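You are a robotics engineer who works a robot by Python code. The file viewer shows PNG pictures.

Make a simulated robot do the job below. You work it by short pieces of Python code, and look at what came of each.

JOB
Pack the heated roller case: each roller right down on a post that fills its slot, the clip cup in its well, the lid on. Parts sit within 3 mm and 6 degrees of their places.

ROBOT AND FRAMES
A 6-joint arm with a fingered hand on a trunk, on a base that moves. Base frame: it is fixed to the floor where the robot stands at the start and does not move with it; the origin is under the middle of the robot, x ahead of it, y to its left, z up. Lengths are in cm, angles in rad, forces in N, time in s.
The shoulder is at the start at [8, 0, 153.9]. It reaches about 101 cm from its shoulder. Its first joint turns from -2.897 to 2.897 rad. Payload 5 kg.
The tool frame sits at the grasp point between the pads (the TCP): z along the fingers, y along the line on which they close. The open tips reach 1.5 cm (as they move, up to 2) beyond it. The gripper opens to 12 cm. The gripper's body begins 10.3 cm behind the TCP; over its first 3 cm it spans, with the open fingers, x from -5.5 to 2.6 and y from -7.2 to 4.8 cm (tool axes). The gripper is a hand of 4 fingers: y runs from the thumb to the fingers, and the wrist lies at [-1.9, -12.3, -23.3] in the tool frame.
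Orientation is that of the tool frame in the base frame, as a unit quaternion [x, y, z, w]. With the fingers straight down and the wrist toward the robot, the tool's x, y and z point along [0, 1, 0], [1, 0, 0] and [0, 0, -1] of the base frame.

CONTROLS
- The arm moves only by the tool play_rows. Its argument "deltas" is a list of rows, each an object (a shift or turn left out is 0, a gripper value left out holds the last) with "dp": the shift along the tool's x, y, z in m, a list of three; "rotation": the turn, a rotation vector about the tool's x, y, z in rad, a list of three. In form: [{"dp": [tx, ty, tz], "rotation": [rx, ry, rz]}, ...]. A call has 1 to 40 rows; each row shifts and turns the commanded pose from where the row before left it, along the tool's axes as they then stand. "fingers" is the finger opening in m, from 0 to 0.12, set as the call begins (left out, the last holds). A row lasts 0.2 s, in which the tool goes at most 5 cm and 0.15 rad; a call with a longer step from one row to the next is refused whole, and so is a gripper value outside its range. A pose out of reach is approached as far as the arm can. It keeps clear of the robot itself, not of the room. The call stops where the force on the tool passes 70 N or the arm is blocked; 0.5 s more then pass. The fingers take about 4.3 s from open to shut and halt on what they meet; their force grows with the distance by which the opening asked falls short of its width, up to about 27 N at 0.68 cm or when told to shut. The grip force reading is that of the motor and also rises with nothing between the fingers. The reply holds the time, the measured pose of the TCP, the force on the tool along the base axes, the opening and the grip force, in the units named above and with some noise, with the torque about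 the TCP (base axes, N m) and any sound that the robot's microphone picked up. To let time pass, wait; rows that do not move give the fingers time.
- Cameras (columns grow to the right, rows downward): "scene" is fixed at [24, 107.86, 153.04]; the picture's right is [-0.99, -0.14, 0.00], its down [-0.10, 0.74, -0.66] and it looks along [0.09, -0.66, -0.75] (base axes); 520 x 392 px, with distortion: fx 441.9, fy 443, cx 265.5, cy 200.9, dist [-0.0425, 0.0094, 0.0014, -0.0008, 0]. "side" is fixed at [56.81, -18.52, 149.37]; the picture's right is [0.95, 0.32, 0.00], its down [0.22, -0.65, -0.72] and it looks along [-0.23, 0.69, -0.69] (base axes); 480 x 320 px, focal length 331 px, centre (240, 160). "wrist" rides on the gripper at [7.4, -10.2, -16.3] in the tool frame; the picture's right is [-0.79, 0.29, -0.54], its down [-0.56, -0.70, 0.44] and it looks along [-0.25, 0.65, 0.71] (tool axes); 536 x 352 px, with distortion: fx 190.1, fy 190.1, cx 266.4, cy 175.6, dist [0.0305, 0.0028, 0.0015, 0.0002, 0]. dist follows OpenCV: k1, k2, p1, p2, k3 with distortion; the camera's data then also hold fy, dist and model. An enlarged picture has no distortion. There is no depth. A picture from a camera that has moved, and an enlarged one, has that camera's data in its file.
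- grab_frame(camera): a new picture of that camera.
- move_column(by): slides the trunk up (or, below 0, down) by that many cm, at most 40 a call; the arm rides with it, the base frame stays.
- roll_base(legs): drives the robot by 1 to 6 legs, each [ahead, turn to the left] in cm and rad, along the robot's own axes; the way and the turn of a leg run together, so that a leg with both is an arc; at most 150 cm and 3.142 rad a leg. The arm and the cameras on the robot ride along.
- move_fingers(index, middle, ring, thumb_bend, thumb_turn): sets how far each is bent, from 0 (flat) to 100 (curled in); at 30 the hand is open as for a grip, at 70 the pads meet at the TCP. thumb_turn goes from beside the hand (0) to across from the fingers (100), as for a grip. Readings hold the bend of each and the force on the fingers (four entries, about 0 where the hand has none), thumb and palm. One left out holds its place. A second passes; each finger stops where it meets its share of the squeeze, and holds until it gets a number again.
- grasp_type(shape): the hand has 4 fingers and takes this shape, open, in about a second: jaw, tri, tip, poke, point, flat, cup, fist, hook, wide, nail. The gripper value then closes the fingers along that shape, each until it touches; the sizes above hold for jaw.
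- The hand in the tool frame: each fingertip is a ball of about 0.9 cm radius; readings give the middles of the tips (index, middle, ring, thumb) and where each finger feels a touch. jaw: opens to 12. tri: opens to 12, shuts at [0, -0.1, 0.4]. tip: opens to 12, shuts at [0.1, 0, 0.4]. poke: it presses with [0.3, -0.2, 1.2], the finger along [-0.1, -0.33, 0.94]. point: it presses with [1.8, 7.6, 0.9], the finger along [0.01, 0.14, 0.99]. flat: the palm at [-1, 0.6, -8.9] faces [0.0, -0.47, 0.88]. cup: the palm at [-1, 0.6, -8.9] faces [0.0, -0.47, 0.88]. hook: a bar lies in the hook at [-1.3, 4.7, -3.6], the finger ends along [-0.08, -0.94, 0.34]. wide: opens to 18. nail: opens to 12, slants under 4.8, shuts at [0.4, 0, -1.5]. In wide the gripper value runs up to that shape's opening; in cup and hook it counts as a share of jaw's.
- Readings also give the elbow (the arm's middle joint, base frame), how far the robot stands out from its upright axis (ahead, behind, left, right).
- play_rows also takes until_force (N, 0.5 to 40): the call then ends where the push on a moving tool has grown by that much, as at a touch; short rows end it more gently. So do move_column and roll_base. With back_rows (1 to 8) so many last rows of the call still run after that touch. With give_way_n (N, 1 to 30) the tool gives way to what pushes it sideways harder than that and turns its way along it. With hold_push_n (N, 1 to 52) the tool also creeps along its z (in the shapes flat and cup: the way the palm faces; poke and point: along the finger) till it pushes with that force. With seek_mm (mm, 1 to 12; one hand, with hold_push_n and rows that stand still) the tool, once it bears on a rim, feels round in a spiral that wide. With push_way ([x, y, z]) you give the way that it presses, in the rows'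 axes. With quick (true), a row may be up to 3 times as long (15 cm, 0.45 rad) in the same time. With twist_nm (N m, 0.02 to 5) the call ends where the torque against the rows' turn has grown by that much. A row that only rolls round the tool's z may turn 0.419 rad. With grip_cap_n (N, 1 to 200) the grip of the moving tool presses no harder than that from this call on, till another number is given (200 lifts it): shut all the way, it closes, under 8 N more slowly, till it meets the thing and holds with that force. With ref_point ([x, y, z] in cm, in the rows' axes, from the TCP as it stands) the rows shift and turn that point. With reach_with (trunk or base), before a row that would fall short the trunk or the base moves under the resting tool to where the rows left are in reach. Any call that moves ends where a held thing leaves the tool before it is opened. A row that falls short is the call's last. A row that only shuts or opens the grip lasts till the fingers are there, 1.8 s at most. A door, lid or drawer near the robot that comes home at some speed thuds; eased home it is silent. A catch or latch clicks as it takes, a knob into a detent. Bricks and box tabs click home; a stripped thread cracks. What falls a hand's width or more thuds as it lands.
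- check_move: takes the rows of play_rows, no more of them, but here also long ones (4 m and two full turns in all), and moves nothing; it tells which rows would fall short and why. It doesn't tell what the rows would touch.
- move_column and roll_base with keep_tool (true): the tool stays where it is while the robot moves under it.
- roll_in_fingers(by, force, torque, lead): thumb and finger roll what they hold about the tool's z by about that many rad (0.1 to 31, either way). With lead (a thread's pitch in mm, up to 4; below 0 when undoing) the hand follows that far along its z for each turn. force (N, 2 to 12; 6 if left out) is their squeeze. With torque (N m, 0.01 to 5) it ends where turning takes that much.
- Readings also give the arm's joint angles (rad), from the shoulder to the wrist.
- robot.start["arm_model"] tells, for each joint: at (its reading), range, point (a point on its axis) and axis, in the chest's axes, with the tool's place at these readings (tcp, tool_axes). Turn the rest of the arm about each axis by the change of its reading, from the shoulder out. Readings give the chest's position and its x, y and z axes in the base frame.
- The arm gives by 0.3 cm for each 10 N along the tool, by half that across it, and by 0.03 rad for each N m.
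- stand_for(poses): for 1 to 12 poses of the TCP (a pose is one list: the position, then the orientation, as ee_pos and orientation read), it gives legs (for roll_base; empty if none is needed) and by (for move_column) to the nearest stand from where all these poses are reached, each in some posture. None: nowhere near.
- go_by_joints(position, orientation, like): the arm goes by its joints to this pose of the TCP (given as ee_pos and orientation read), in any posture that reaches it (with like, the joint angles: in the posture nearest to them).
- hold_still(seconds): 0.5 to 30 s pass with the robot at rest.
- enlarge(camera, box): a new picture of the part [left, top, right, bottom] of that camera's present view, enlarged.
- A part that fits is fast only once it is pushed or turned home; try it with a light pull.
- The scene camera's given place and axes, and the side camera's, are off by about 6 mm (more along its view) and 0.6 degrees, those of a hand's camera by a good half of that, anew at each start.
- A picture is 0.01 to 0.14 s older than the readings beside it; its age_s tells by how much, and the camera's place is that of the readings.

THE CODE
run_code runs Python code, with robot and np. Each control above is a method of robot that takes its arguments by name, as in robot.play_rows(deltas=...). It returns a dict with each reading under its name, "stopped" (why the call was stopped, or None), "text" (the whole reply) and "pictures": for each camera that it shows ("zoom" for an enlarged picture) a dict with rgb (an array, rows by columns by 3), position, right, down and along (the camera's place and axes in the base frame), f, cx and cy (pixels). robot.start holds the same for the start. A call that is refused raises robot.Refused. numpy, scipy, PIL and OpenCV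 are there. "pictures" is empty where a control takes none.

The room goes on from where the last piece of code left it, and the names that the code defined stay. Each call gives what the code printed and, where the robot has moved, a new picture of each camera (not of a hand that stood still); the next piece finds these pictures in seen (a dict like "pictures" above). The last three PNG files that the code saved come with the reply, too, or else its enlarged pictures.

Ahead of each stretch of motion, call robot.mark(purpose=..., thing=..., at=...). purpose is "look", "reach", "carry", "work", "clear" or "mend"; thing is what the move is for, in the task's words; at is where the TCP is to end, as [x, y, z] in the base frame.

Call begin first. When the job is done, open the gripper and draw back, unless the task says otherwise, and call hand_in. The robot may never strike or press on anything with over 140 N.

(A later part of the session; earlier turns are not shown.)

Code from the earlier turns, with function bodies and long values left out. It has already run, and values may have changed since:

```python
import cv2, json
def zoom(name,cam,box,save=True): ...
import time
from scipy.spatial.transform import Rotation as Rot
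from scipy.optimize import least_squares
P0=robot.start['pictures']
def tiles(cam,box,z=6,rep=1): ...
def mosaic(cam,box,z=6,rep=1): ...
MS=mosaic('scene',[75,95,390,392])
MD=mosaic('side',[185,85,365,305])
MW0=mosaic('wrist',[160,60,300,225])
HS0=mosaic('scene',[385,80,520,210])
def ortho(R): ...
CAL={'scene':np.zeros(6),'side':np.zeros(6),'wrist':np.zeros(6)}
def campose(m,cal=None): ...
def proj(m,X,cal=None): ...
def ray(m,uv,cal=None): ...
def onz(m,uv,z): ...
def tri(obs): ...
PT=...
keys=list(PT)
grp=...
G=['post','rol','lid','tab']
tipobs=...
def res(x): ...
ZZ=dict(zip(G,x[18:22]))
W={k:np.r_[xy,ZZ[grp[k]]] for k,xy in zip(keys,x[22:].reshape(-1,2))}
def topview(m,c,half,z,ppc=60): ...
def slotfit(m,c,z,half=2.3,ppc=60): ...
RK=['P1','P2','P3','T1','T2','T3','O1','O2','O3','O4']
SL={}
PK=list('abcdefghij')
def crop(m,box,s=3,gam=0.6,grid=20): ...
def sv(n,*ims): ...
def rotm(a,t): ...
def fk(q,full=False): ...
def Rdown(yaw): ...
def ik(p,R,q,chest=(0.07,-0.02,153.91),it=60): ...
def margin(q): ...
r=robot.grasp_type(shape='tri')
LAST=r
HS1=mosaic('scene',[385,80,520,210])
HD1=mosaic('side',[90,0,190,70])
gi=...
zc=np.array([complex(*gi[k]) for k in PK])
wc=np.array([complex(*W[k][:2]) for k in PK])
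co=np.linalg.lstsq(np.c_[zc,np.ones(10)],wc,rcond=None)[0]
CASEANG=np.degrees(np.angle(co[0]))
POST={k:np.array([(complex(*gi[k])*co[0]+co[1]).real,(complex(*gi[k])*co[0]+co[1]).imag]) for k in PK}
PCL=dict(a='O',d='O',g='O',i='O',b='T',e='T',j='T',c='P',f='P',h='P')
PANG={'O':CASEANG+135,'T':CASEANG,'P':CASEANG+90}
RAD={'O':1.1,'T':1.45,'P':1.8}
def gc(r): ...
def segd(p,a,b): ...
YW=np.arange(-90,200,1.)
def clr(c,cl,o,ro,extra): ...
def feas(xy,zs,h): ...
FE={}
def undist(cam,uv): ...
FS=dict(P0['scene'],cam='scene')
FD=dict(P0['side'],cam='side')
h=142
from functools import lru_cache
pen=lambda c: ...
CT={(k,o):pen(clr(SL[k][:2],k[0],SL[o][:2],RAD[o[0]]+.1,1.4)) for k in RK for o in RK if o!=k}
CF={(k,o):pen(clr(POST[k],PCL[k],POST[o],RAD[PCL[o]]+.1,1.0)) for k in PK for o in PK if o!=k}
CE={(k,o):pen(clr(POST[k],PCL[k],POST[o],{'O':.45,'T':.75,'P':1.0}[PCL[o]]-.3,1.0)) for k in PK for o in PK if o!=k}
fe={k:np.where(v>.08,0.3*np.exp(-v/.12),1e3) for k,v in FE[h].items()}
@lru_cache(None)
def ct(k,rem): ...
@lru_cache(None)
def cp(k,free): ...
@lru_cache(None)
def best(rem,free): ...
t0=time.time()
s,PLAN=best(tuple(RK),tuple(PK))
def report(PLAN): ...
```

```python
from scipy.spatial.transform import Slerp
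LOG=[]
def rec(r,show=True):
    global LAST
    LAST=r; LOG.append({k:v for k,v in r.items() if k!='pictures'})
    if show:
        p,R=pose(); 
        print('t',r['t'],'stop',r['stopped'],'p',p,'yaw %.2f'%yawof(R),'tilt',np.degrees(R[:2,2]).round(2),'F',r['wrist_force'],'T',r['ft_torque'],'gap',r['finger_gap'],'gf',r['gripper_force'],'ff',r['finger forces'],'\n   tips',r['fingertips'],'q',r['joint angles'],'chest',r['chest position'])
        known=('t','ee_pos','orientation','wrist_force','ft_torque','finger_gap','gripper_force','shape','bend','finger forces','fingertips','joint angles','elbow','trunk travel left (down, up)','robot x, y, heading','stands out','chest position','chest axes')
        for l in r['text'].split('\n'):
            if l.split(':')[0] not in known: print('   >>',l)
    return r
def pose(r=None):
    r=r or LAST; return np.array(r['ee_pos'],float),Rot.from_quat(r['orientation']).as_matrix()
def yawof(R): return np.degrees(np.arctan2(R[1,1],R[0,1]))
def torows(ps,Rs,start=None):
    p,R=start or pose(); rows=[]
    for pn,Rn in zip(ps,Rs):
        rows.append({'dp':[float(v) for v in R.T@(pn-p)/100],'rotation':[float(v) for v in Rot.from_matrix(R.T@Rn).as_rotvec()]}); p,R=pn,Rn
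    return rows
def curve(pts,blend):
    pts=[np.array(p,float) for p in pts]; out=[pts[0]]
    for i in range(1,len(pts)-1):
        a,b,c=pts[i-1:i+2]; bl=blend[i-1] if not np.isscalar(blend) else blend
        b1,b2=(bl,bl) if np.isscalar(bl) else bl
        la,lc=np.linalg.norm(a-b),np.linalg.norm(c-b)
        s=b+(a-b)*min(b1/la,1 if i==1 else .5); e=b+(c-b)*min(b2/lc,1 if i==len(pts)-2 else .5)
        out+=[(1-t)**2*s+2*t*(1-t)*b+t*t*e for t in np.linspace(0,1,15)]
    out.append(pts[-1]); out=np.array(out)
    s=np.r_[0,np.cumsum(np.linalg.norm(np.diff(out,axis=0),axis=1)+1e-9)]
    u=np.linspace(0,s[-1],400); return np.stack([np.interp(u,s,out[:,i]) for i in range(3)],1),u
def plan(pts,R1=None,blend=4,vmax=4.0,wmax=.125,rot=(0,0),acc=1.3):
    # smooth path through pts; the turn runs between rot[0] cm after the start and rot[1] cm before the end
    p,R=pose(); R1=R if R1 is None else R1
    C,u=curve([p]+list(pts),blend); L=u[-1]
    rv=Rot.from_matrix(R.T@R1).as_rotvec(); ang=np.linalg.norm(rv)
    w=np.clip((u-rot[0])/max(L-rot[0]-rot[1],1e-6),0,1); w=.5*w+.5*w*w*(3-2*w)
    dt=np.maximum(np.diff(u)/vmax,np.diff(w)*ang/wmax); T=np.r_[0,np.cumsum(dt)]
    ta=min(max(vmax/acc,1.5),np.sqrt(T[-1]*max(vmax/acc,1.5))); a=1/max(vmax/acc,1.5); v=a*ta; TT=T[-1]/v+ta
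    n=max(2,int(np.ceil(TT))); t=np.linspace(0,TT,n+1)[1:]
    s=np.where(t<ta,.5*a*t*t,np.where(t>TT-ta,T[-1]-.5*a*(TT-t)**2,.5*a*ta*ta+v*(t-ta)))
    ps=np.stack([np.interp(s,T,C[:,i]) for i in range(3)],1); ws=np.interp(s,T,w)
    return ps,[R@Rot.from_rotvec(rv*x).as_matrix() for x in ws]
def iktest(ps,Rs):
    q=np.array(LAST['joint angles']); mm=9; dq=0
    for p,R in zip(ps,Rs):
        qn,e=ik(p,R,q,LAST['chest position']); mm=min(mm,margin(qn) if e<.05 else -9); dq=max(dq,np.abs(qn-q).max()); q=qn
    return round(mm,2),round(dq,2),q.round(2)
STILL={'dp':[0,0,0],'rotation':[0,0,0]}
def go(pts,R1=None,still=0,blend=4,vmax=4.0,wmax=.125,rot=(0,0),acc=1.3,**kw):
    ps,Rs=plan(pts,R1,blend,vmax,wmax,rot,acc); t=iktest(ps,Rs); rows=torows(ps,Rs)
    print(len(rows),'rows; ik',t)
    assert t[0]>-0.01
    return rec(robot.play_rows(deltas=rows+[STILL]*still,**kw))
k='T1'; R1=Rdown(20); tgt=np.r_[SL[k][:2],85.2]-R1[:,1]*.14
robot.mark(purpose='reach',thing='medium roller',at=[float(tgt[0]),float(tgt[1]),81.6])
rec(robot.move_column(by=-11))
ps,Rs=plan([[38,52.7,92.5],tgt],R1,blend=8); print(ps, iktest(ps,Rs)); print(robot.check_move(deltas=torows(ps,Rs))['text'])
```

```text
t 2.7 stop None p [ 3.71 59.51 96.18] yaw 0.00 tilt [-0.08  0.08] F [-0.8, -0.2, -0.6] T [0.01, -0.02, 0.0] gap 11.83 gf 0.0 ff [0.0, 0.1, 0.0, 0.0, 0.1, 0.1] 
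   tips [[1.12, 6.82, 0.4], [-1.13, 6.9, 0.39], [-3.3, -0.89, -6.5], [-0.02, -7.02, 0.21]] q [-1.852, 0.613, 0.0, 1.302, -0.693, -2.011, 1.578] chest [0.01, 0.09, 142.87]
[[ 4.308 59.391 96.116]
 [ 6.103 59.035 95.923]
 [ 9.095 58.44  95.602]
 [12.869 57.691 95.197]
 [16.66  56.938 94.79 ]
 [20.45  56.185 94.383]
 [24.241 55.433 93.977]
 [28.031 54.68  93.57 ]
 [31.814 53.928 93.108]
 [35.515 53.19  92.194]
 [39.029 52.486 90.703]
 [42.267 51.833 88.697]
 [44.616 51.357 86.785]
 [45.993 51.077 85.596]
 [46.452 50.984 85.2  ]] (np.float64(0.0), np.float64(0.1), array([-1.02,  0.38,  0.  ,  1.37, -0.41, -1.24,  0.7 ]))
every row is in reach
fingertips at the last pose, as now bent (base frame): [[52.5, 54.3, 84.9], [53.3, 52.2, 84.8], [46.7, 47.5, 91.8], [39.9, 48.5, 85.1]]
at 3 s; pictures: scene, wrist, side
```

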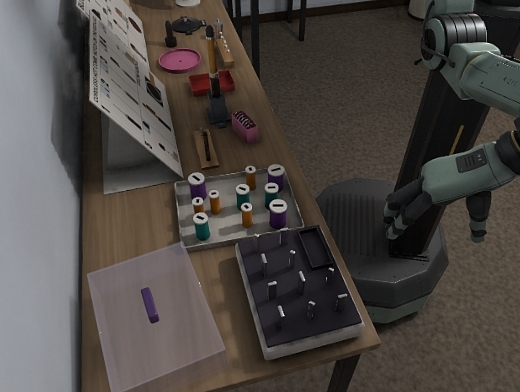

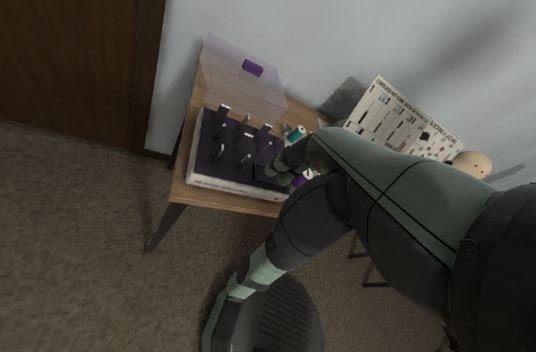

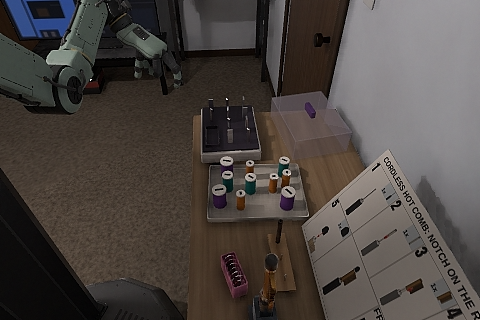

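```python
FULL={'scene':dict(P0['scene'],cam='scene'),'side':dict(P0['side'],cam='side')}
def rawuv(cam,X):
    m=FULL[cam] if cam!='wrist' else dict(robot.grab_frame(camera='wrist')['pictures']['wrist'],cam='wrist')
    uv=proj(m,X); n=(uv-[m['cx'],m['cy']])/m['f']; r2=(n**2).sum(-1,keepdims=True); d=m.get('dist',np.zeros(5))
    return n*(1+d[0]*r2+d[1]*r2*r2)*m['f']+[m['cx'],m['cy']]
def look(cam,X,pad=3):
    uv=rawuv(cam,np.atleast_2d(X)); return mosaic(cam,list(uv.min(0)-pad)+list(uv.max(0)+pad))
def boxpts(c,hx,hy,z0,z1): return np.array([[c[0]+a*hx,c[1]+b*hy,z] for a in(-1,1) for b in(-1,1) for z in(z0,z1)])
S1=LAST; MW1=mosaic('wrist',[180,25,320,200]); HS1=mosaic('scene',[375,125,520,255]); HD1=mosaic('side',[100,5,200,95])
go([[38,52.7,92.5],tgt],R1,blend=8,fingers=0.041)
S2=LAST
p,R=pose()
HS2=look('scene',np.vstack([boxpts(p,5,5,77,90),p+R@[-2,-5,-19]])); HD2=look('side',np.vstack([boxpts(p,5,5,77,90),p+R@[-2,-5,-19]])); MW2=mosaic('wrist',[60,40,400,352])
sv('a',HS2['rgb'],HD2['rgb']); sv('b',MW2['rgb'])
```

```text
15 rows; ik (np.float64(0.0), np.float64(0.1), array([-1.02,  0.38,  0.  ,  1.37, -0.41, -1.24,  0.7 ]))
t 6.0 stop None p [46.43 50.87 85.4 ] yaw 19.95 tilt [-0.09  0.07] F [0.6, -0.3, -0.2] T [-0.01, 0.0, -0.01] gap 4.11 gf 0.1 ff [0.0, 0.0, 0.0, 0.0, 0.1, 0.1] 
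   tips [[1.14, 2.92, 0.48], [-1.15, 2.91, 0.49], [-3.34, -0.81, -6.63], [0.12, -3.08, 0.36]] q [-1.021, 0.375, 0.0, 1.374, -0.407, -1.243, 0.705] chest [0.03, 0.09, 142.87]
   >> joints allow a turn about the tool's z of: [1.222, -2.094]
at 6 s; pictures: scene, wrist, side, a.png
```

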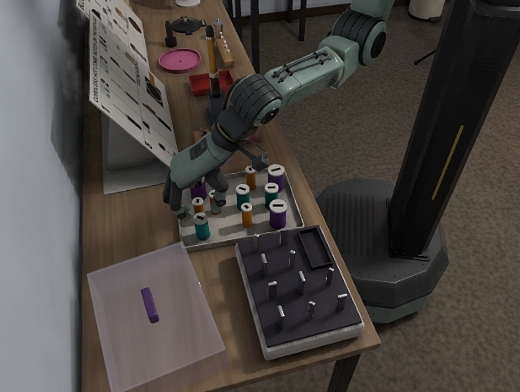

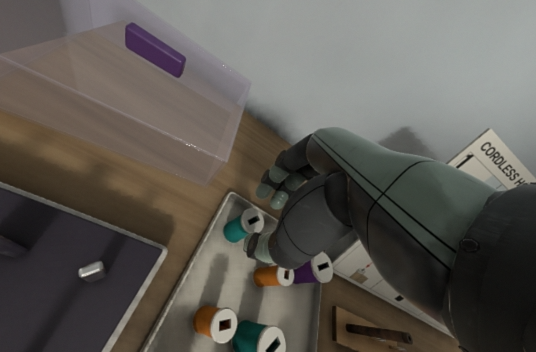

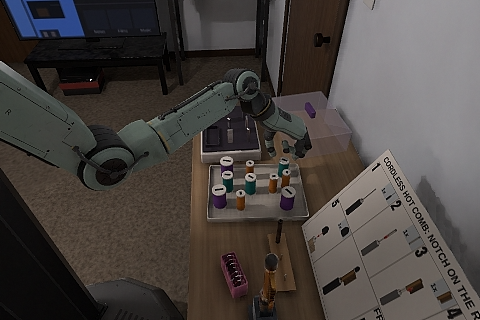

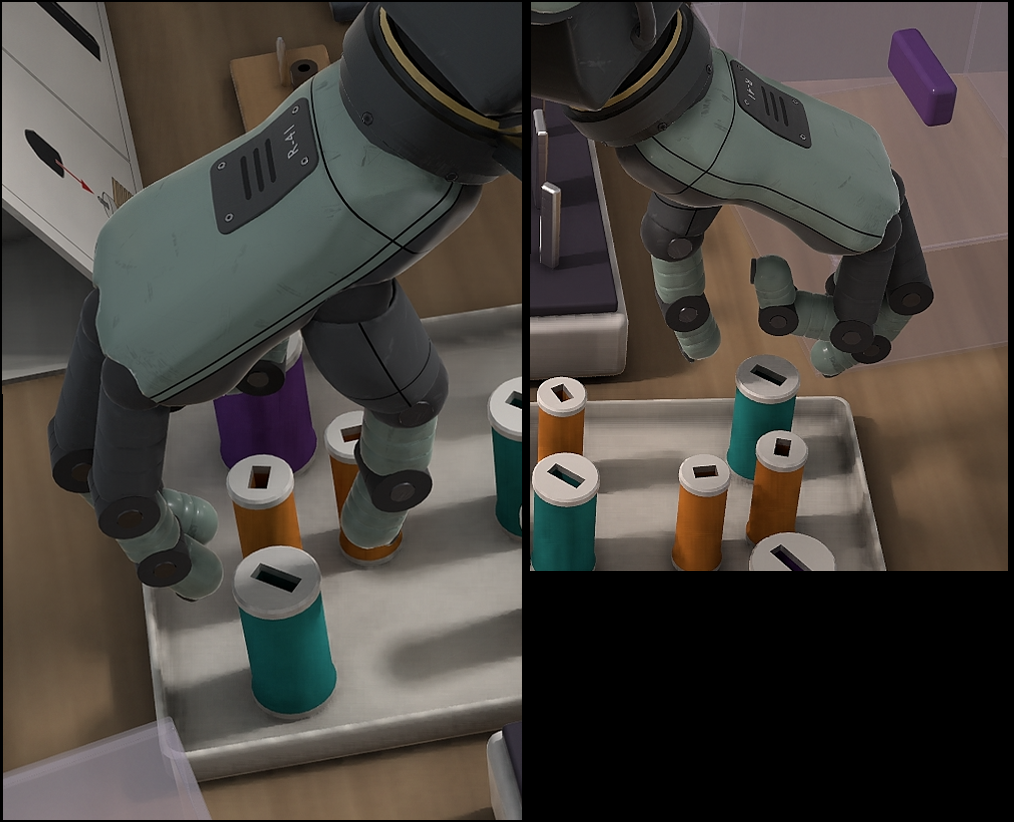

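```python
def wtips(r=None):
    r=r or LAST; p,R=pose(r); return p+np.array(r['fingertips'])@R.T
def cropX(m,X,half,s=3,gam=.7,balls=(),pts=(),lines=(),grid=20):
    c=proj(m,X); hx,hy=(half,half) if np.isscalar(half) else half
    x0,y0=int(max(c[0]-hx,0)),int(max(c[1]-hy,0)); x1,y1=int(min(c[0]+hx,m['rgb'].shape[1])),int(min(c[1]+hy,m['rgb'].shape[0]))
    im=crop(m,[x0,y0,x1,y1],s,gam,grid); tf=lambda X:((proj(m,X)-[x0,y0]+.5)*s-.5)
    cp_=campose(m)[0]; lines=list(lines)
    for b,r in balls:
        d=(b-cp_)/np.linalg.norm(b-cp_); e1=np.cross(d,[0,0,1]);e1/=np.linalg.norm(e1);e2=np.cross(d,e1); t=np.linspace(0,2*np.pi,40)[:,None]
        lines.append(b+r*(np.cos(t)*e1+np.sin(t)*e2))
    for l in lines: cv2.polylines(im,[np.round(tf(np.array(l))*16).astype(np.int32)],False,(255,40,40),1,cv2.LINE_AA,4)
    for p in pts: cv2.drawMarker(im,tuple(int(round(v)) for v in tf(p)),(255,0,0),cv2.MARKER_CROSS,9)
    return im
T=wtips(); B=[(t,.9) for t in T]
sv('a',cropX(HS2,p+[0,0,2],(210,170),2.2,balls=B),cropX(HD2,p+[0,0,2],(160,130),2.8,balls=B))
im=MW2['rgb'].copy()
for k in PT:
    uv=proj(MW2,W[k]); 
    if 0<uv[0]<im.shape[1] and 0<uv[1]<im.shape[0]: cv2.drawMarker(im,tuple(int(round(v)) for v in uv),(255,0,0),cv2.MARKER_CROSS,13); print(k,uv)
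sv('b',im)
```

```text
a [ 144.014 1350.032]
P1 [1547.389 1346.624]
T1 [1126.488 1071.373]
T2 [1241.873 1815.706]
O1 [1311.955 1182.02 ]
O2 [1324.746 1391.95 ]
O4 [ 952.809 1688.427]
L1 [968.048 715.741]
L2 [1117.35   238.384]
at 6 s; pictures: a.png
```

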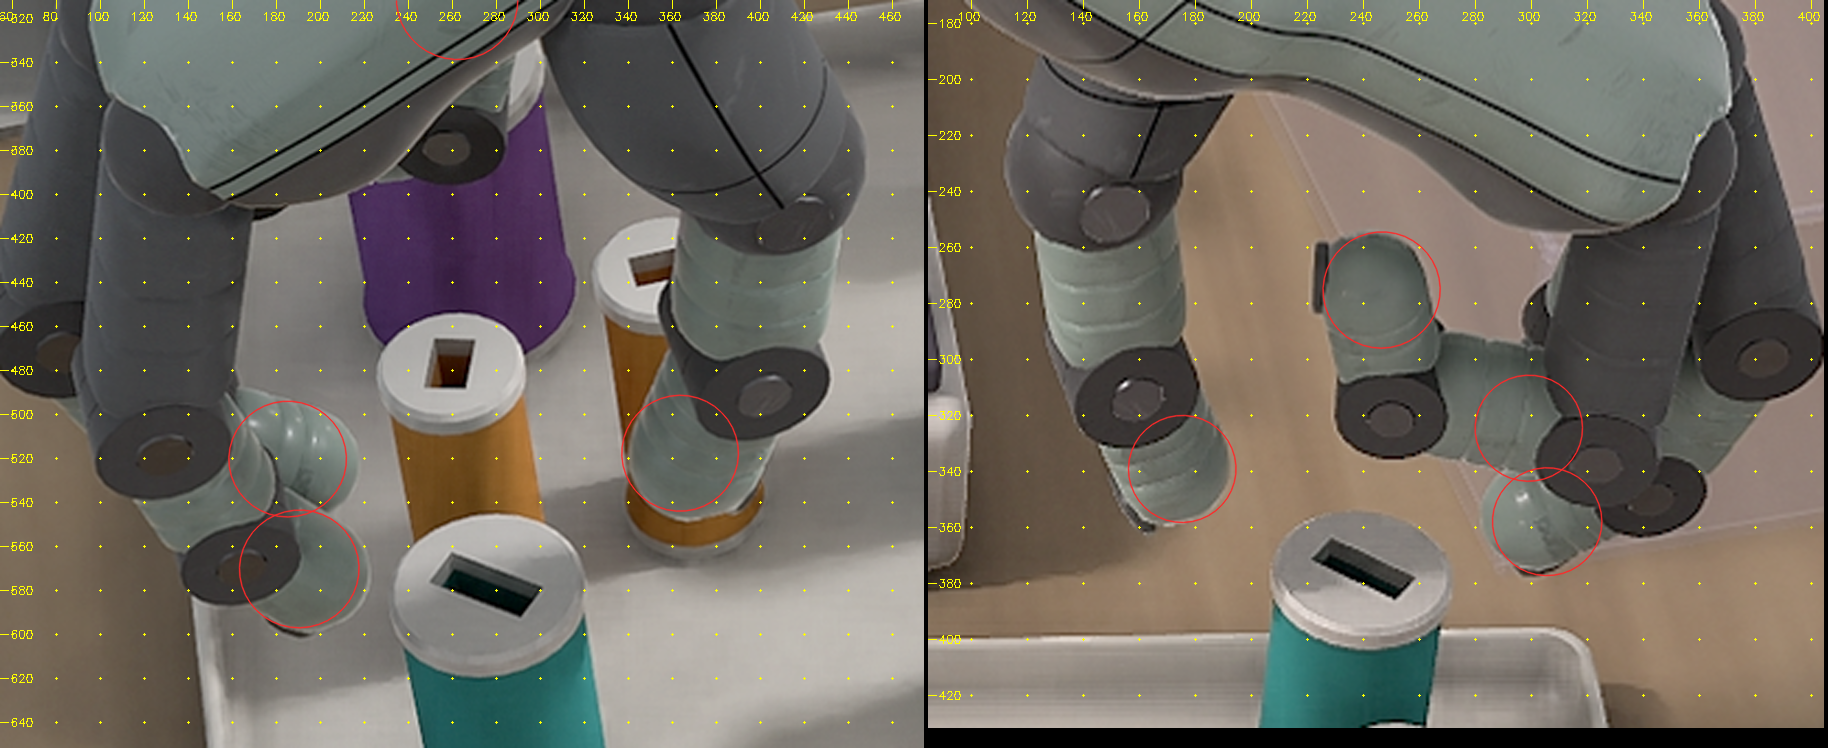

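```python
def onplane(m,uv,p0,n):
    p,d=ray(m,uv); return p+d*((p0-p)@n/(d@n))
p,R=pose()
for nm,m,uv,x in (('idxDIP',HS2,(164,569),1.14+.95),('idxPIP',HS2,(129,517),1.2+1.05),('midDIP',HD2,(344,349),-1.15-.95),('midPIP',HD2,(383,299),-1.15-1.05),('thIP',HS2,(402,491),1.2),('thIP',HD2,(159,313),-1.0),('ringPIP',HD2,(324,338),-4.45),('ringDIP',HD2,(250,321),-4.3)):
    print(nm,R.T@(onplane(m,uv,p+R[:,0]*x,R[:,0])-p))
sv('a',*[cropX(MW2,W[k],75,2.4,1,pts=[W[k]]) for k in ('T1','P1','O2','O4','a')])
sv('b',MW1['rgb'],HS1['rgb'])
sv('c',crop(HS2,[200,90,330,240],5,1,10),crop(HD2,[195,50,290,155],7,.8,10),crop(HD1,[100,60,350,260],2,.8,50))
```

```text
idxDIP [ 2.09   3.686 -0.867]
idxPIP [ 2.25   4.383 -3.811]
midDIP [-2.1    4.374 -0.947]
midPIP [-2.2    5.697 -4.095]
thIP [ 1.2   -4.433 -1.861]
thIP [-1.    -4.124 -2.334]
ringPIP [-4.45   2.744 -3.863]
ringDIP [-4.3   -0.594 -4.803]
at 6 s; pictures: a.png, b.png, c.png
```

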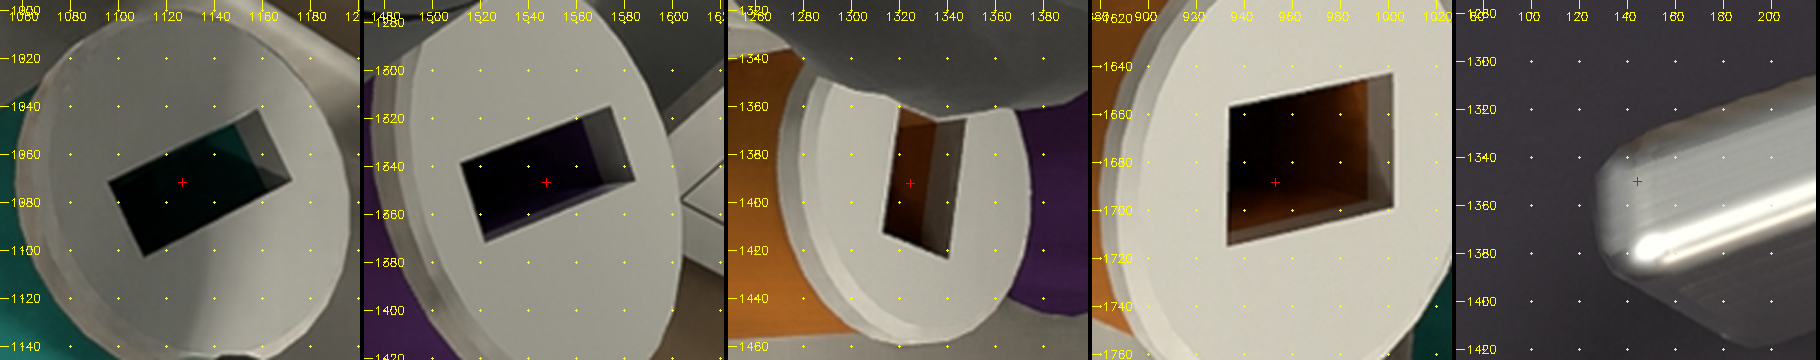

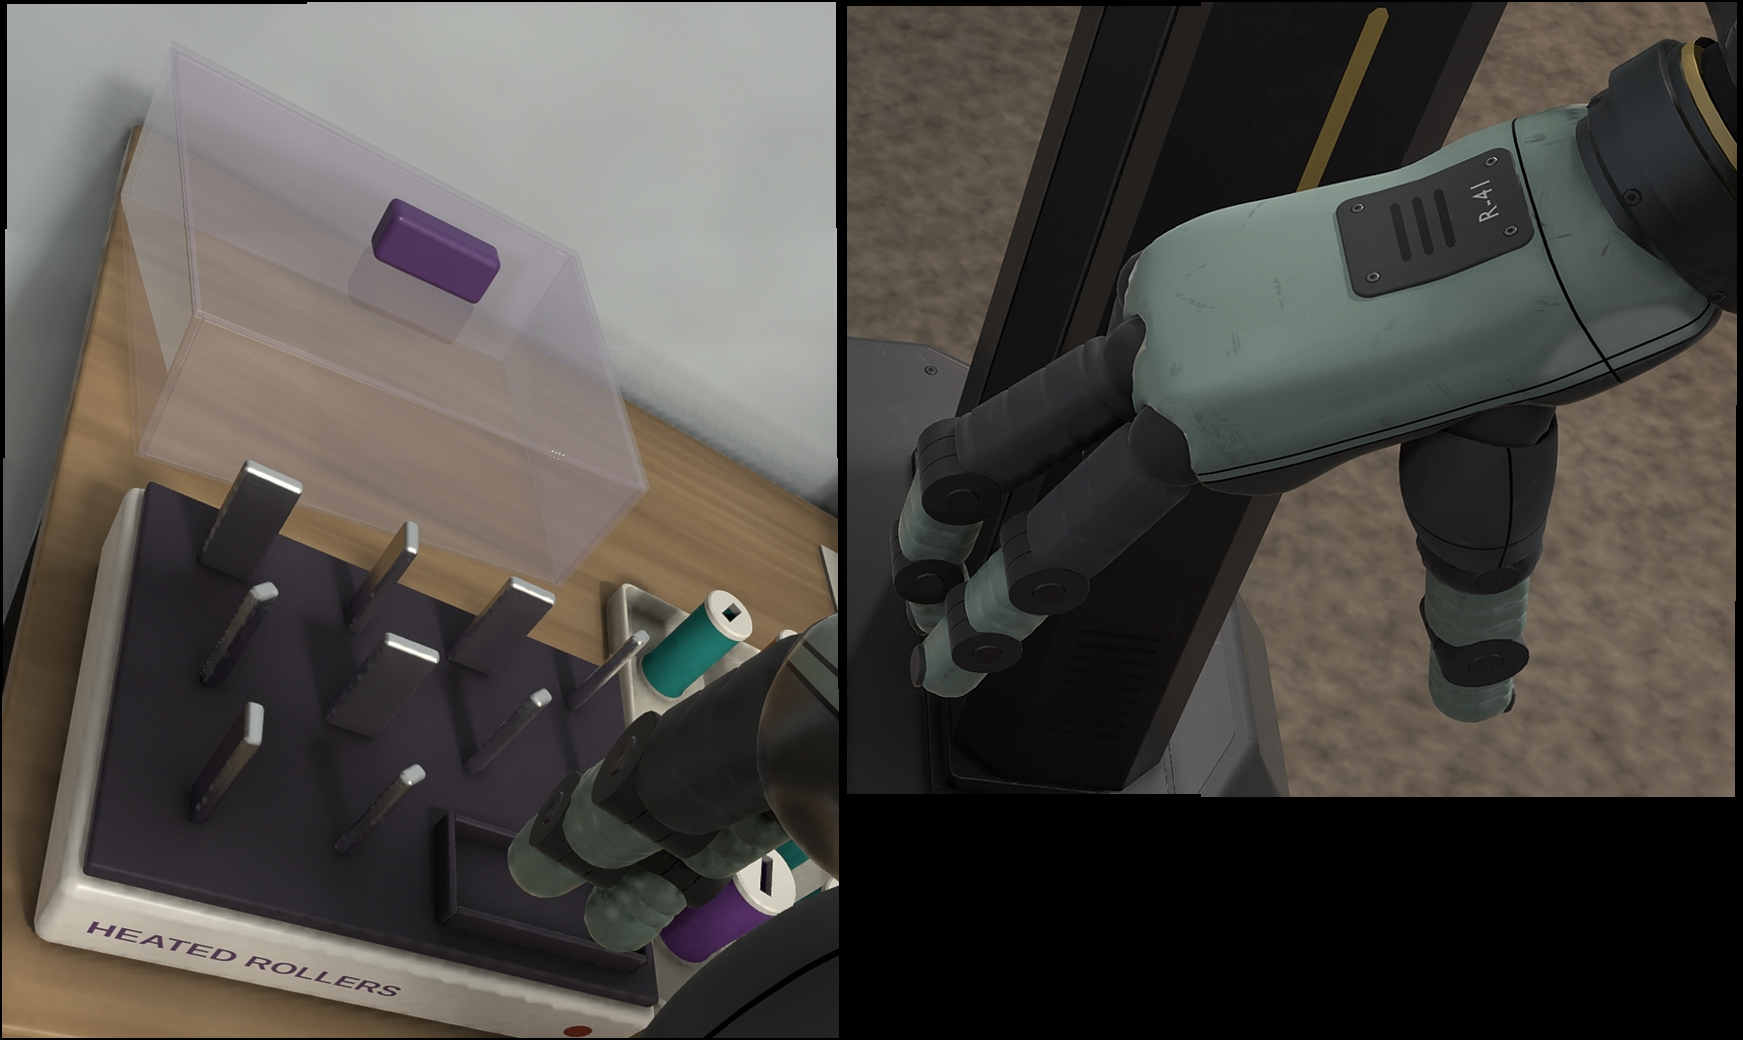

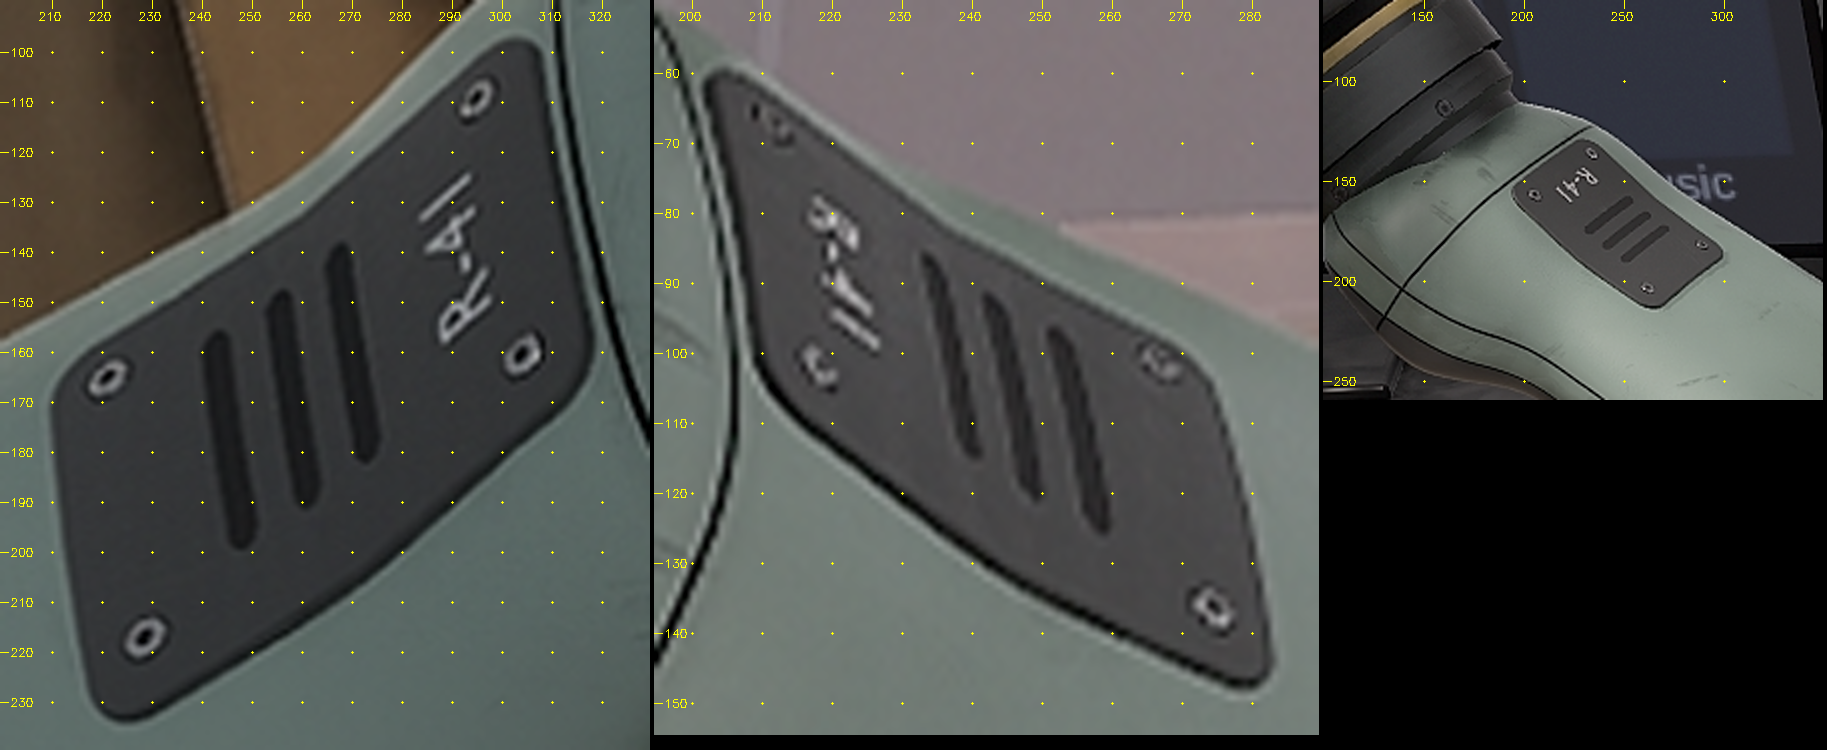

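```python
S0=robot.start
OBS=[] # (mosaic, key, uv, sigma, stop)
for k,v in PT.items():
    for m,uv,si in zip((MS,MD,MW0),v,(None,None,0)):
        if uv is None: continue
        if k in RK and si is None:
            c=slotfit(m,W[k],W[k][2])[1]; OBS.append((m,k,proj(m,np.r_[c,W[k][2]]),.4,si))
        else: OBS.append((m,k,np.array(uv,float),1 if grp[k] in('post','rol') else 2.,si))
for k,uv in dict(h=(273,477),i=(264,592),j=(254,721),e=(411,537),f=(411,648),g=(413,775),c=(532,591),d=(541,698),a=(640,638),T1=(731,612),L3=(198,315),L1=(648,488),L2=(578,252),L4=(172,42),L3b=(138,457)).items():
    OBS.append((MW1,k,np.array(uv,float),1.3 if k[0]!='L' else 2.5,1))
for k in ('T1','P1','O4'):
    c=slotfit(MW2,W[k],W[k][2])[1]; uv=proj(MW2,np.r_[c,W[k][2]]); print(k,uv); OBS.append((MW2,k,uv,1.,2))
im,X=topview(MW2,W['a'],1.5,W['a'][2],90); g=im.mean(2); pts=X[g>110][:,:2]; c=np.array(cv2.minAreaRect((pts*100).astype(np.float32))[0])/100
uv=proj(MW2,np.r_[c,W['a'][2]]); print('a',uv); OBS.append((MW2,'a',uv,5.,2))
STOPS=[S0,S1,S2]
SCR=[(HS0,0,[(643.5,164.5),(621,97),(779,33),(808,100)]),(HS1,1,[(529,276),(513,207.5),(647,161),(667,230.5)]),(HD1,1,[(289,181.5),(262,203),(205.3,156.5),(234,136)]),
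(HS2,2,[(228.5,217),(221,165),(294.8,109),(304.2,160.8)]),(HD2,2,[(266.7,101.3),(274.3,136.4),(218,102),(211.2,67)])]
TIP=[(m,0,i,uv,s_) for m,i,uv,s_ in tipobs]+[(HS2,2,0,(196,572),3),(HS2,2,1,(191,522),3),(HS2,2,3,(369,519),3),(HD2,2,1,(301,357),2),(HD2,2,3,(171,338),2)]
def shifted(m,e,st):
    # wrist picture with a small error e in the stop's pose
    p,R=pose(st); D=Rot.from_rotvec(e[3:]).as_matrix()
    return dict(m,position=p+e[:3]+D@(m['position']-p),right=D@m['right'],down=D@m['down'],along=D@m['along'])
def unpack(x):
    n=len(STOPS); return {'scene':x[:6],'side':x[6:12],'wrist':x[12:18]},dict(zip(G,x[18:22])),x[22:34].reshape(4,3),x[34:34+6*n].reshape(n,6),dict(zip(keys,x[34+6*n:].reshape(-1,2)))
def res2(x):
    cal,z,sc,E,XY=unpack(x); r=[]
    for m,k,uv,s,si in OBS:
        if si is not None: m=shifted(m,E[si],STOPS[si])
        r.append((proj(m,np.r_[XY[k],z[grp[k]]],cal[m['cam']])-uv)/s)
    for m,si,uv in SCR:
        p,R=pose(STOPS[si]); R=Rot.from_rotvec(E[si,3:]).as_matrix()@R
        r.append(((proj(m,p+E[si,:3]+sc@R.T,cal[m['cam']])-uv)/.7).ravel())
    for m,si,i,uv,s in TIP:
        p,R=pose(STOPS[si]); R=Rot.from_rotvec(E[si,3:]).as_matrix()@R
        if m['cam']=='wrist': m=shifted(m,E[si],STOPS[si])
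        r.append((proj(m,p+E[si,:3]+R@STOPS[si]['fingertips'][i],cal[m['cam']])-uv)/s)
    for c,s in (('scene',1),('side',1),('wrist',.55)): r.append(cal[c]/(s*np.array([.5,.5,.8,.009,.009,.009])))
    r.append((E/np.array([.06,.06,.06,.0015,.0015,.0015])).ravel())
    return np.concatenate(r)
def BA():
    global SCREW,EE
    x0=np.r_[CAL['scene'],CAL['side'],CAL['wrist'],[ZZ[g] for g in G],np.tile([-1.5,-2,-15],4),np.zeros(6*len(STOPS)),np.array([W[k][:2] for k in keys]).ravel()]
    s=least_squares(res2,x0,x_scale='jac'); cal,z,SCREW,EE,XY=unpack(s.x)
    print(cal,z,'\nscrews',SCREW,'\nE',EE,'rms',np.sqrt(np.mean(s.fun**2)),'max',np.abs(s.fun).max(),np.abs(s.fun).argmax()//2,len(OBS))
    for k in keys:
        n=np.r_[XY[k],z[grp[k]]]
        if k in('a','j','h','P1','P2','T1'): print(k,n,n-W[k])
        W[k]=n
    CAL.update({k:v.copy() for k,v in cal.items()}); ZZ.update(z); return s
s=BA()
```

```text
T1 [1134.263 1071.436]
P1 [1548.756 1342.261]
O4 [ 967.963 1678.275]
a [ 194.836 1348.366]
{'scene': array([-0.562, -0.379,  0.072,  0.011, -0.004,  0.002]), 'side': array([-0.256,  0.004,  0.62 , -0.008, -0.001, -0.003]), 'wrist': array([ 0.112, -0.472, -1.053, -0.004,  0.001, -0.001])} {'post': np.float64(86.37782014233359), 'rol': np.float64(82.61881354334851), 'lid': np.float64(84.12290728512443), 'tab': np.float64(75.97927926606434)} 
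screws [[ -0.387  -0.144 -13.688]
 [ -2.803  -0.146 -13.685]
 [ -2.8    -2.631 -15.461]
 [ -0.376  -2.636 -15.466]] 
E [[ 0.056 -0.023 -0.017  0.     0.     0.   ]
 [-0.042 -0.001  0.071  0.     0.     0.   ]
 [-0.018  0.026 -0.054 -0.     0.    -0.   ]] rms 0.4739859559280607 max 2.39341162690516 126 87
a [33.871 56.779 86.378] [ 0.184 -0.039 -0.053]
h [27.373 71.935 86.378] [ 0.186  0.058 -0.053]
j [17.311 67.571 86.378] [ 0.161  0.062 -0.053]
P1 [50.503 39.758 82.619] [ 0.193 -0.051 -0.02 ]
P2 [32.956 34.526 82.619] [ 0.133 -0.038 -0.02 ]
T1 [46.753 51.001 82.619] [ 0.187 -0.034 -0.02 ]
at 6 s; pictures: none, as the robot has not moved
```

```python
def refit():
    global CASEANG,POST,PANG,CC
    for k in RK: SL[k]=np.mean([np.r_[slotfit(m,W[k],W[k][2])[1:]] for m in(MS,MD)],0)
    wc=np.array([complex(*W[k][:2]) for k in PK]); co=np.linalg.lstsq(np.c_[zc,np.ones(10)],wc,rcond=None)[0]; print(abs(co[0]),np.degrees(np.angle(co[0])),co[1],np.abs(zc*co[0]+co[1]-wc).max())
    CASEANG=np.degrees(np.angle(co[0])); CC=np.array([co[1].real,co[1].imag])
    POST={k:np.array([(complex(*gi[k])*co[0]+co[1]).real,(complex(*gi[k])*co[0]+co[1]).imag]) for k in PK}
    PANG={'O':CASEANG+135,'T':CASEANG,'P':CASEANG+90}
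refit()
def clr(c,cl,o,ro,extra):
    g=gc(RAD[cl])+extra; d=o-c; a=np.radians(YW)
    p=np.stack([-np.sin(a)*d[0]+np.cos(a)*d[1],np.cos(a)*d[0]+np.sin(a)*d[1]+.14],-1)
    f=[segd(p,np.array([s*1.15,g/2+.9]),np.array([s*1.2,g/2+.9+e]))-1.0 for s,e in((-1,1.6),(1,1.1))]+[segd(p,np.array([0.1,-g/2-1]),np.array([0.2,-g/2-1.8]))-1.05]
    return np.min(f,0)-ro
CT={(k,o):pen(clr(SL[k][:2],k[0],SL[o][:2],RAD[o[0]]+.1,1.4)) for k in RK for o in RK if o!=k}
CF={(k,o):pen(clr(POST[k],PCL[k],POST[o],RAD[PCL[o]]+.1,1.0)) for k in PK for o in PK if o!=k}
CE={(k,o):pen(clr(POST[k],PCL[k],POST[o],{'O':.45,'T':.75,'P':1.0}[PCL[o]]-.6,1.0)) for k in PK for o in PK if o!=k}
ct.cache_clear();cp.cache_clear();best.cache_clear()
s,PL=best(tuple(RK),tuple(PK)); print(s); report(PL)
for pp in 'ebj':
    s,PL=best(tuple(k for k in RK if k!='T1'),tuple(k for k in PK if k!=pp)); print(pp,s); report(PL)
```

```text
5.493053952619071 23.271525611601504 (25.596552279495356+62.167211452858936j) 0.031573503802393814
16.537189891484218
O4 g 52.0 74.0 [np.float64(1.09)] (np.float64(1.57), 'P3') (np.float64(0.72), 'j', True)
T1 j 28.0 69.0 [np.float64(0.82)] (np.float64(2.75), 'O1') (np.float64(1.29), 'i', True)
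O1 a -15.0 48.0 [np.float64(1.55)] (np.float64(1.21), 'O2') (np.float64(0.85), 'b', True)
T2 b 117.0 159.0 [np.float64(1.85)] (np.float64(1.4), 'O3') (np.float64(1.29), 'd', True)
T3 e 40.0 51.0 [np.float64(1.2)] (np.float64(1.34), 'P3') (np.float64(0.56), 'f', True)
O2 d 66.0 19.0 [np.float64(1.45)] (np.float64(3.5), 'P1') (np.float64(0.33), 'c', True)
P2 c 83.0 -12.0 [np.float64(1.97)] (np.float64(2.67), 'O3') (np.float64(1.13), 'a', False)
P1 f 111.0 78.0 [np.float64(2.52)] (9, '') (np.float64(0.57), 'i', True)
O3 i 29.0 70.0 [np.float64(1.42)] (9, '') (np.float64(0.8), 'h', True)
P3 h 137.0 63.0 [np.float64(2.67)] (9, '') (np.float64(0.78), 'f', False)
e 15.663494045568125
O1 a -15.0 48.0 [np.float64(1.58)] (np.float64(1.21), 'O2') (np.float64(0.85), 'b', True)
O4 g 52.0 74.0 [np.float64(1.03)] (np.float64(1.57), 'P3') (np.float64(0.72), 'j', True)
T2 b 117.0 159.0 [np.float64(1.85)] (np.float64(1.4), 'O3') (np.float64(1.29), 'd', True)
T3 j 9.0 20.0 [np.float64(1.18)] (np.float64(2.54), 'O3') (np.float64(0.56), 'i', True)
O2 d 66.0 19.0 [np.float64(1.45)] (np.float64(3.5), 'P1') (np.float64(0.33), 'c', True)
P2 c 83.0 -12.0 [np.float64(1.97)] (np.float64(2.67), 'O3') (np.float64(1.13), 'a', False)
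P1 f 111.0 78.0 [np.float64(2.52)] (9, '') (np.float64(0.57), 'i', True)
O3 i 29.0 70.0 [np.float64(1.42)] (9, '') (np.float64(0.8), 'h', True)
P3 h 137.0 63.0 [np.float64(2.67)] (9, '') (np.float64(0.78), 'f', False)
b 17.071667689961572
O4 g 52.0 74.0 [np.float64(1.06)] (np.float64(1.57), 'P3') (np.float64(0.72), 'j', True)
T2 j 111.0 153.0 [np.float64(2.42)] (np.float64(1.05), 'O3') (np.float64(1.1), 'g', False)
O3 a 68.0 109.0 [np.float64(1.48)] (np.float64(2.05), 'P2') (np.float64(0.33), 'c', True)
P1 c 34.0 1.0 [np.float64(1.01)] (np.float64(3.48), 'O1') (np.float64(0.98), 'd', True)
O1 d 99.0 162.0 [np.float64(2.8)] (np.float64(1.08), 'O2') (np.float64(0.93), 'f', True)
T3 e 40.0 51.0 [np.float64(1.13)] (np.float64(1.34), 'P3') (np.float64(0.56), 'f', True)
P2 f -6.0 79.0 [np.float64(2.82)] (np.float64(7.55), 'P3') (np.float64(0.51), 'i', True)
O2 i 117.0 70.0 [np.float64(1.67)] (np.float64(8.88), 'P3') (np.float64(0.8), 'h', True)
P3 h 137.0 63.0 [np.float64(2.67)] (9, '') (np.float64(0.78), 'f', False)
j 16.261447295087418
O1 a -15.0 48.0 [np.float64(1.58)] (np.float64(1.21), 'O2') (np.float64(0.85), 'b', True)
O2 g 66.0 19.0 [np.float64(1.58)] (np.float64(1.82), 'T2') (np.float64(0.33), 'f', True)
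T2 b 46.0 88.0 [np.float64(2.03)] (np.float64(1.13), 'T3') (np.float64(0.28), 'd', True)
O4 d 48.0 70.0 [np.float64(1.33)] (np.float64(1.34), 'P3') (np.float64(0.66), 'f', True)
T3 e 40.0 51.0 [np.float64(1.16)] (np.float64(1.34), 'P3') (np.float64(0.56), 'f', True)
P2 c 83.0 -12.0 [np.float64(1.97)] (np.float64(2.67), 'O3') (np.float64(1.13), 'a', False)
P1 f 111.0 78.0 [np.float64(2.52)] (9, '') (np.float64(0.57), 'i', True)
O3 i 29.0 70.0 [np.float64(1.42)] (9, '') (np.float64(0.8), 'h', True)
P3 h 137.0 63.0 [np.float64(2.67)] (9, '') (np.float64(0.78), 'f', False)
at 6 s; pictures: none, as the robot has not moved
```

```python
OFF={'O':.15,'T':.12,'P':.10}
ZG=ZZ['rol']-0.85
def grasppos(k,yaw,z=None): return np.r_[SL[k][:2],ZG if z is None else z]-Rdown(yaw)[:,1]*OFF[k[0]]
t=grasppos('T1',20); print(t)
robot.mark(purpose='reach',thing='medium roller',at=[float(v) for v in t])
go([t],Rdown(20),vmax=1.5)
rec(robot.play_rows(deltas=[STILL],fingers=0.0,grip_cap_n=7.5))
p,R=pose()
A=look('scene',boxpts(p,4,4,76,86)); B_=look('side',boxpts(p,4,4,76,86)); Cw=mosaic('wrist',[225,160,310,260])
def circ(c,r,R=np.eye(3)):
    t=np.linspace(0,2*np.pi,50); return np.asarray(c)+np.c_[r*np.cos(t),r*np.sin(t),0*t]@R.T
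c=SL['T1'][:2]; L=[circ(np.r_[c,ZZ['rol']-.15],1.55),circ(np.r_[c,76.45],1.55)]
sv('a',cropX(A,p-[0,0,1.5],(130,150),2.5,lines=L),cropX(B_,p-[0,0,1.5],(100,120),3,lines=L),Cw['rgb'])
```

```text
[46.642 50.962 81.769]
4 rows; ik (np.float64(0.77), np.float64(0.04), array([-1.02,  0.38,  0.  ,  1.27, -0.42, -1.15,  0.75]))
t 7.2 stop None p [46.63 51.08 81.76] yaw 19.95 tilt [-0.09  0.07] F [0.1, 0.3, 1.0] T [0.03, 0.01, -0.03] gap 4.11 gf 0.0 ff [0.0, 0.0, 0.0, 0.0, 0.0, 0.0] 
   tips [[1.14, 2.92, 0.48], [-1.15, 2.91, 0.49], [-3.34, -0.81, -6.63], [0.12, -3.08, 0.36]] q [-1.019, 0.38, 0.0, 1.26, -0.424, -1.143, 0.75] chest [0.02, 0.09, 142.87]
   >> joints allow a turn about the tool's z of: [1.047, -1.92]
t 8.9 stop None p [46.63 51.09 81.81] yaw 19.95 tilt [0.07 0.09] F [-0.4, 0.6, 0.5] T [-0.01, -0.03, -0.05] gap 2.33 gf 5.5 ff [1.5, 3.9, 0.0, 0.0, 5.1, 0.0] 
   tips [[1.2, 1.95, 0.49], [-1.13, 1.98, 0.55], [-3.31, -0.8, -7.18], [0.05, -2.29, 0.35]] q [-1.019, 0.379, 0.0, 1.262, -0.424, -1.143, 0.75] chest [0.01, 0.09, 142.87]
   >> mean force: [0.04, 0.04, 0.25]
   >> touch: [[0.76, 1.42, 0.54], [-0.81, 1.43, 0.48], -, [0.02, -1.51, 0.36]]
   >> joints allow a turn about the tool's z of: [1.047, -1.92]
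at 9 s; pictures: scene, wrist, side, a.png
```

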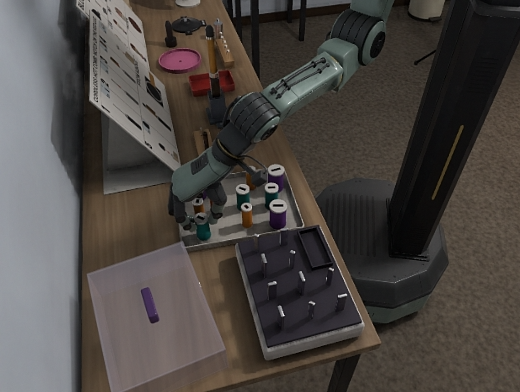

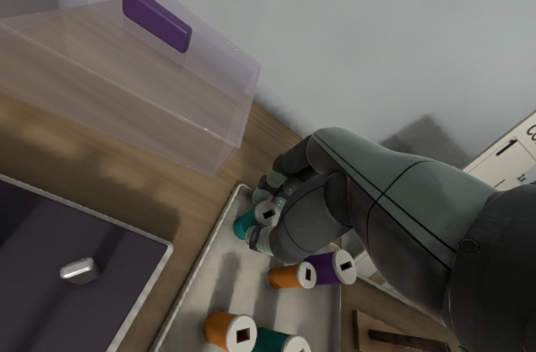

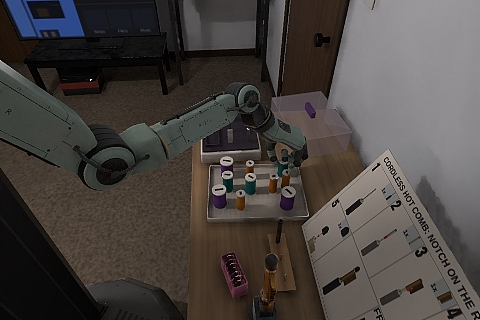

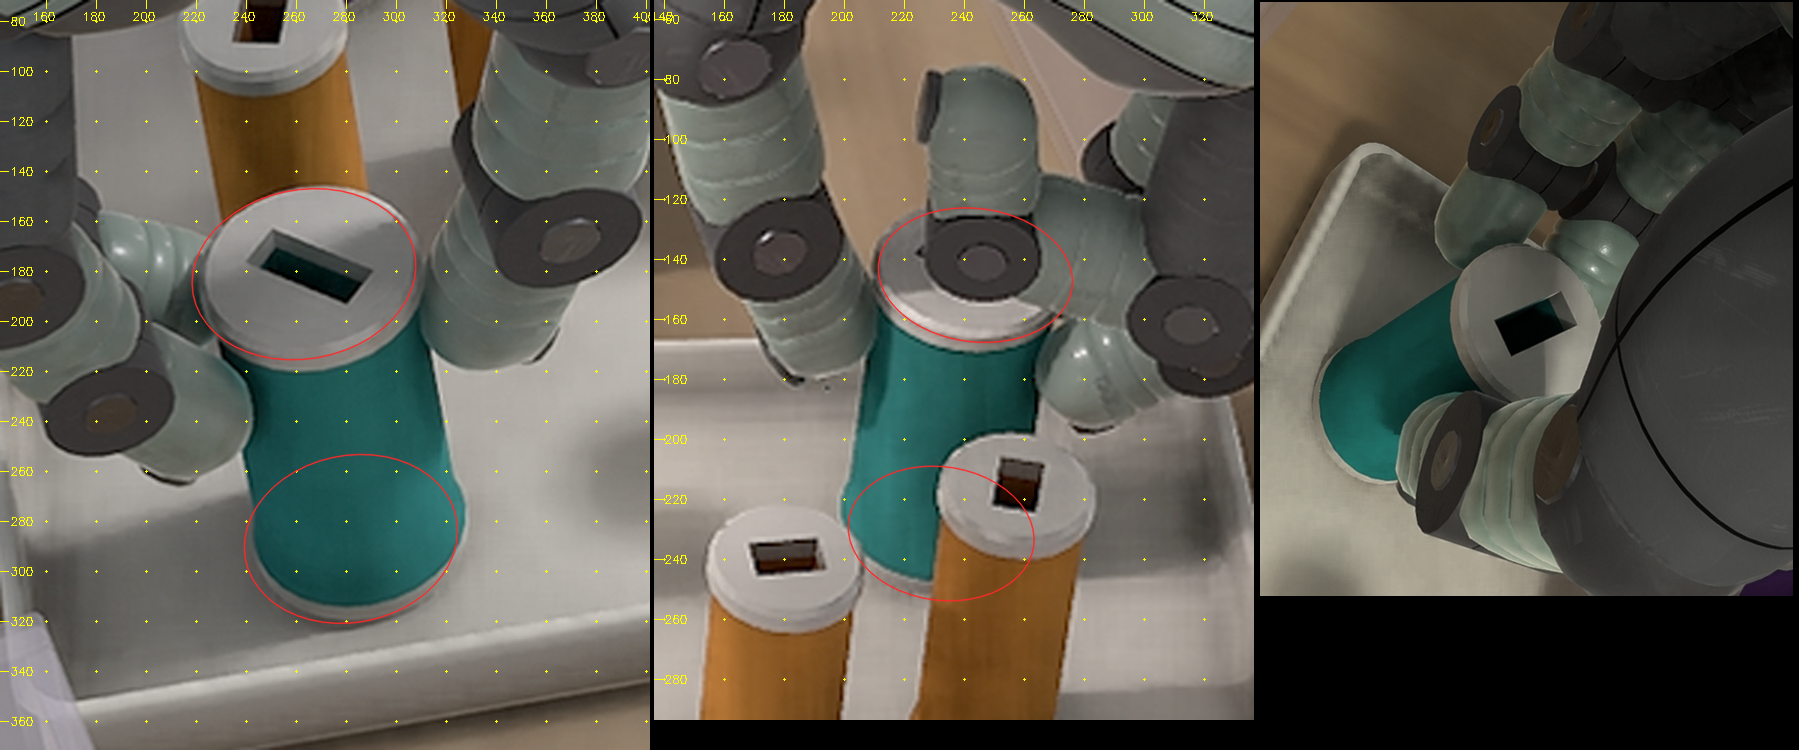

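```python
def fl(v): return [float(x) for x in v]
def carry(k,pk,off=(0,-.05),top=96.0,zh=92.5):
    global CUR
    p,R=pose(); y0=yawof(R); want=[x for x in PLAN if x[0]==k][0]; d=(PANG[k[0]]-SL[k][4]-(want[3]-want[2])+90)%180-90+(want[3]-want[2])
    R1=Rdown(y0+d); t=np.r_[POST[pk],zh]-R1[:,:2]@off; CUR=(k,pk,SL[k][4]-y0)
    robot.mark(purpose='carry',thing={'O':'small roller','T':'medium roller','P':'large roller'}[k[0]],at=fl([t[0],t[1],86.7]))
    print('target',t,y0+d)
    return go([np.r_[p[:2],top],np.r_[t[:2],top],t],R1,blend=[(7,6),(6,3)],rot=(6,2),vmax=3.6)
PLAN=[('T1','e',20,61),('O1','a',-15,48),('O4','g',52,74),('T2','b',117,159),('T3','j',9,20),('O2','d',66,19),('P2','c',83,-12),('P1','f',111,78),('O3','i',29,70),('P3','h',137,63)]
carry('T1','e')
def shots():
    global A,B_,Cw
    p,R=pose()
    A=look('scene',boxpts(p,3,3,p[2]-11,p[2]+3)); B_=look('side',boxpts(p,3,3,p[2]-11,p[2]+3)); Cw=mosaic('wrist',[212,180,301,275])
shots(); p,R=pose()
sv('a',cropX(A,p-[0,0,3.5],(100,170),2.5),cropX(B_,p-[0,0,3.5],(80,120),3.5),crop(Cw,[0,0,530,570],1.4,.7,50))
```

```text
target [29.582 66.904 92.5  ] 60.684360248129565
14 rows; ik (np.float64(0.56), np.float64(0.09), array([-1.27,  0.54,  0.  ,  1.32, -0.13, -1.23,  0.21]))
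t 12.1 stop None p [29.48 66.9  92.37] yaw 60.93 tilt [-0.03 -0.11] F [0.9, -0.3, 0.2] T [-0.04, 0.0, 0.01] gap 2.29 gf 7.5 ff [1.7, 5.1, 0.0, 0.0, 7.2, 0.1] 
   tips [[1.1, 2.0, 0.53], [-1.11, 1.86, 0.55], [-3.3, -0.47, -7.65], [0.1, -2.29, 0.39]] q [-1.267, 0.534, 0.0, 1.319, -0.131, -1.222, 0.208] chest [0.01, 0.1, 142.87]
   >> touch: [[0.71, 1.43, 0.32], [-0.88, 1.3, 0.46], -, [-0.02, -1.53, 0.4]]
   >> joints allow a turn about the tool's z of: [1.396, -1.396]
at 12 s; pictures: scene, wrist, side, a.png
```

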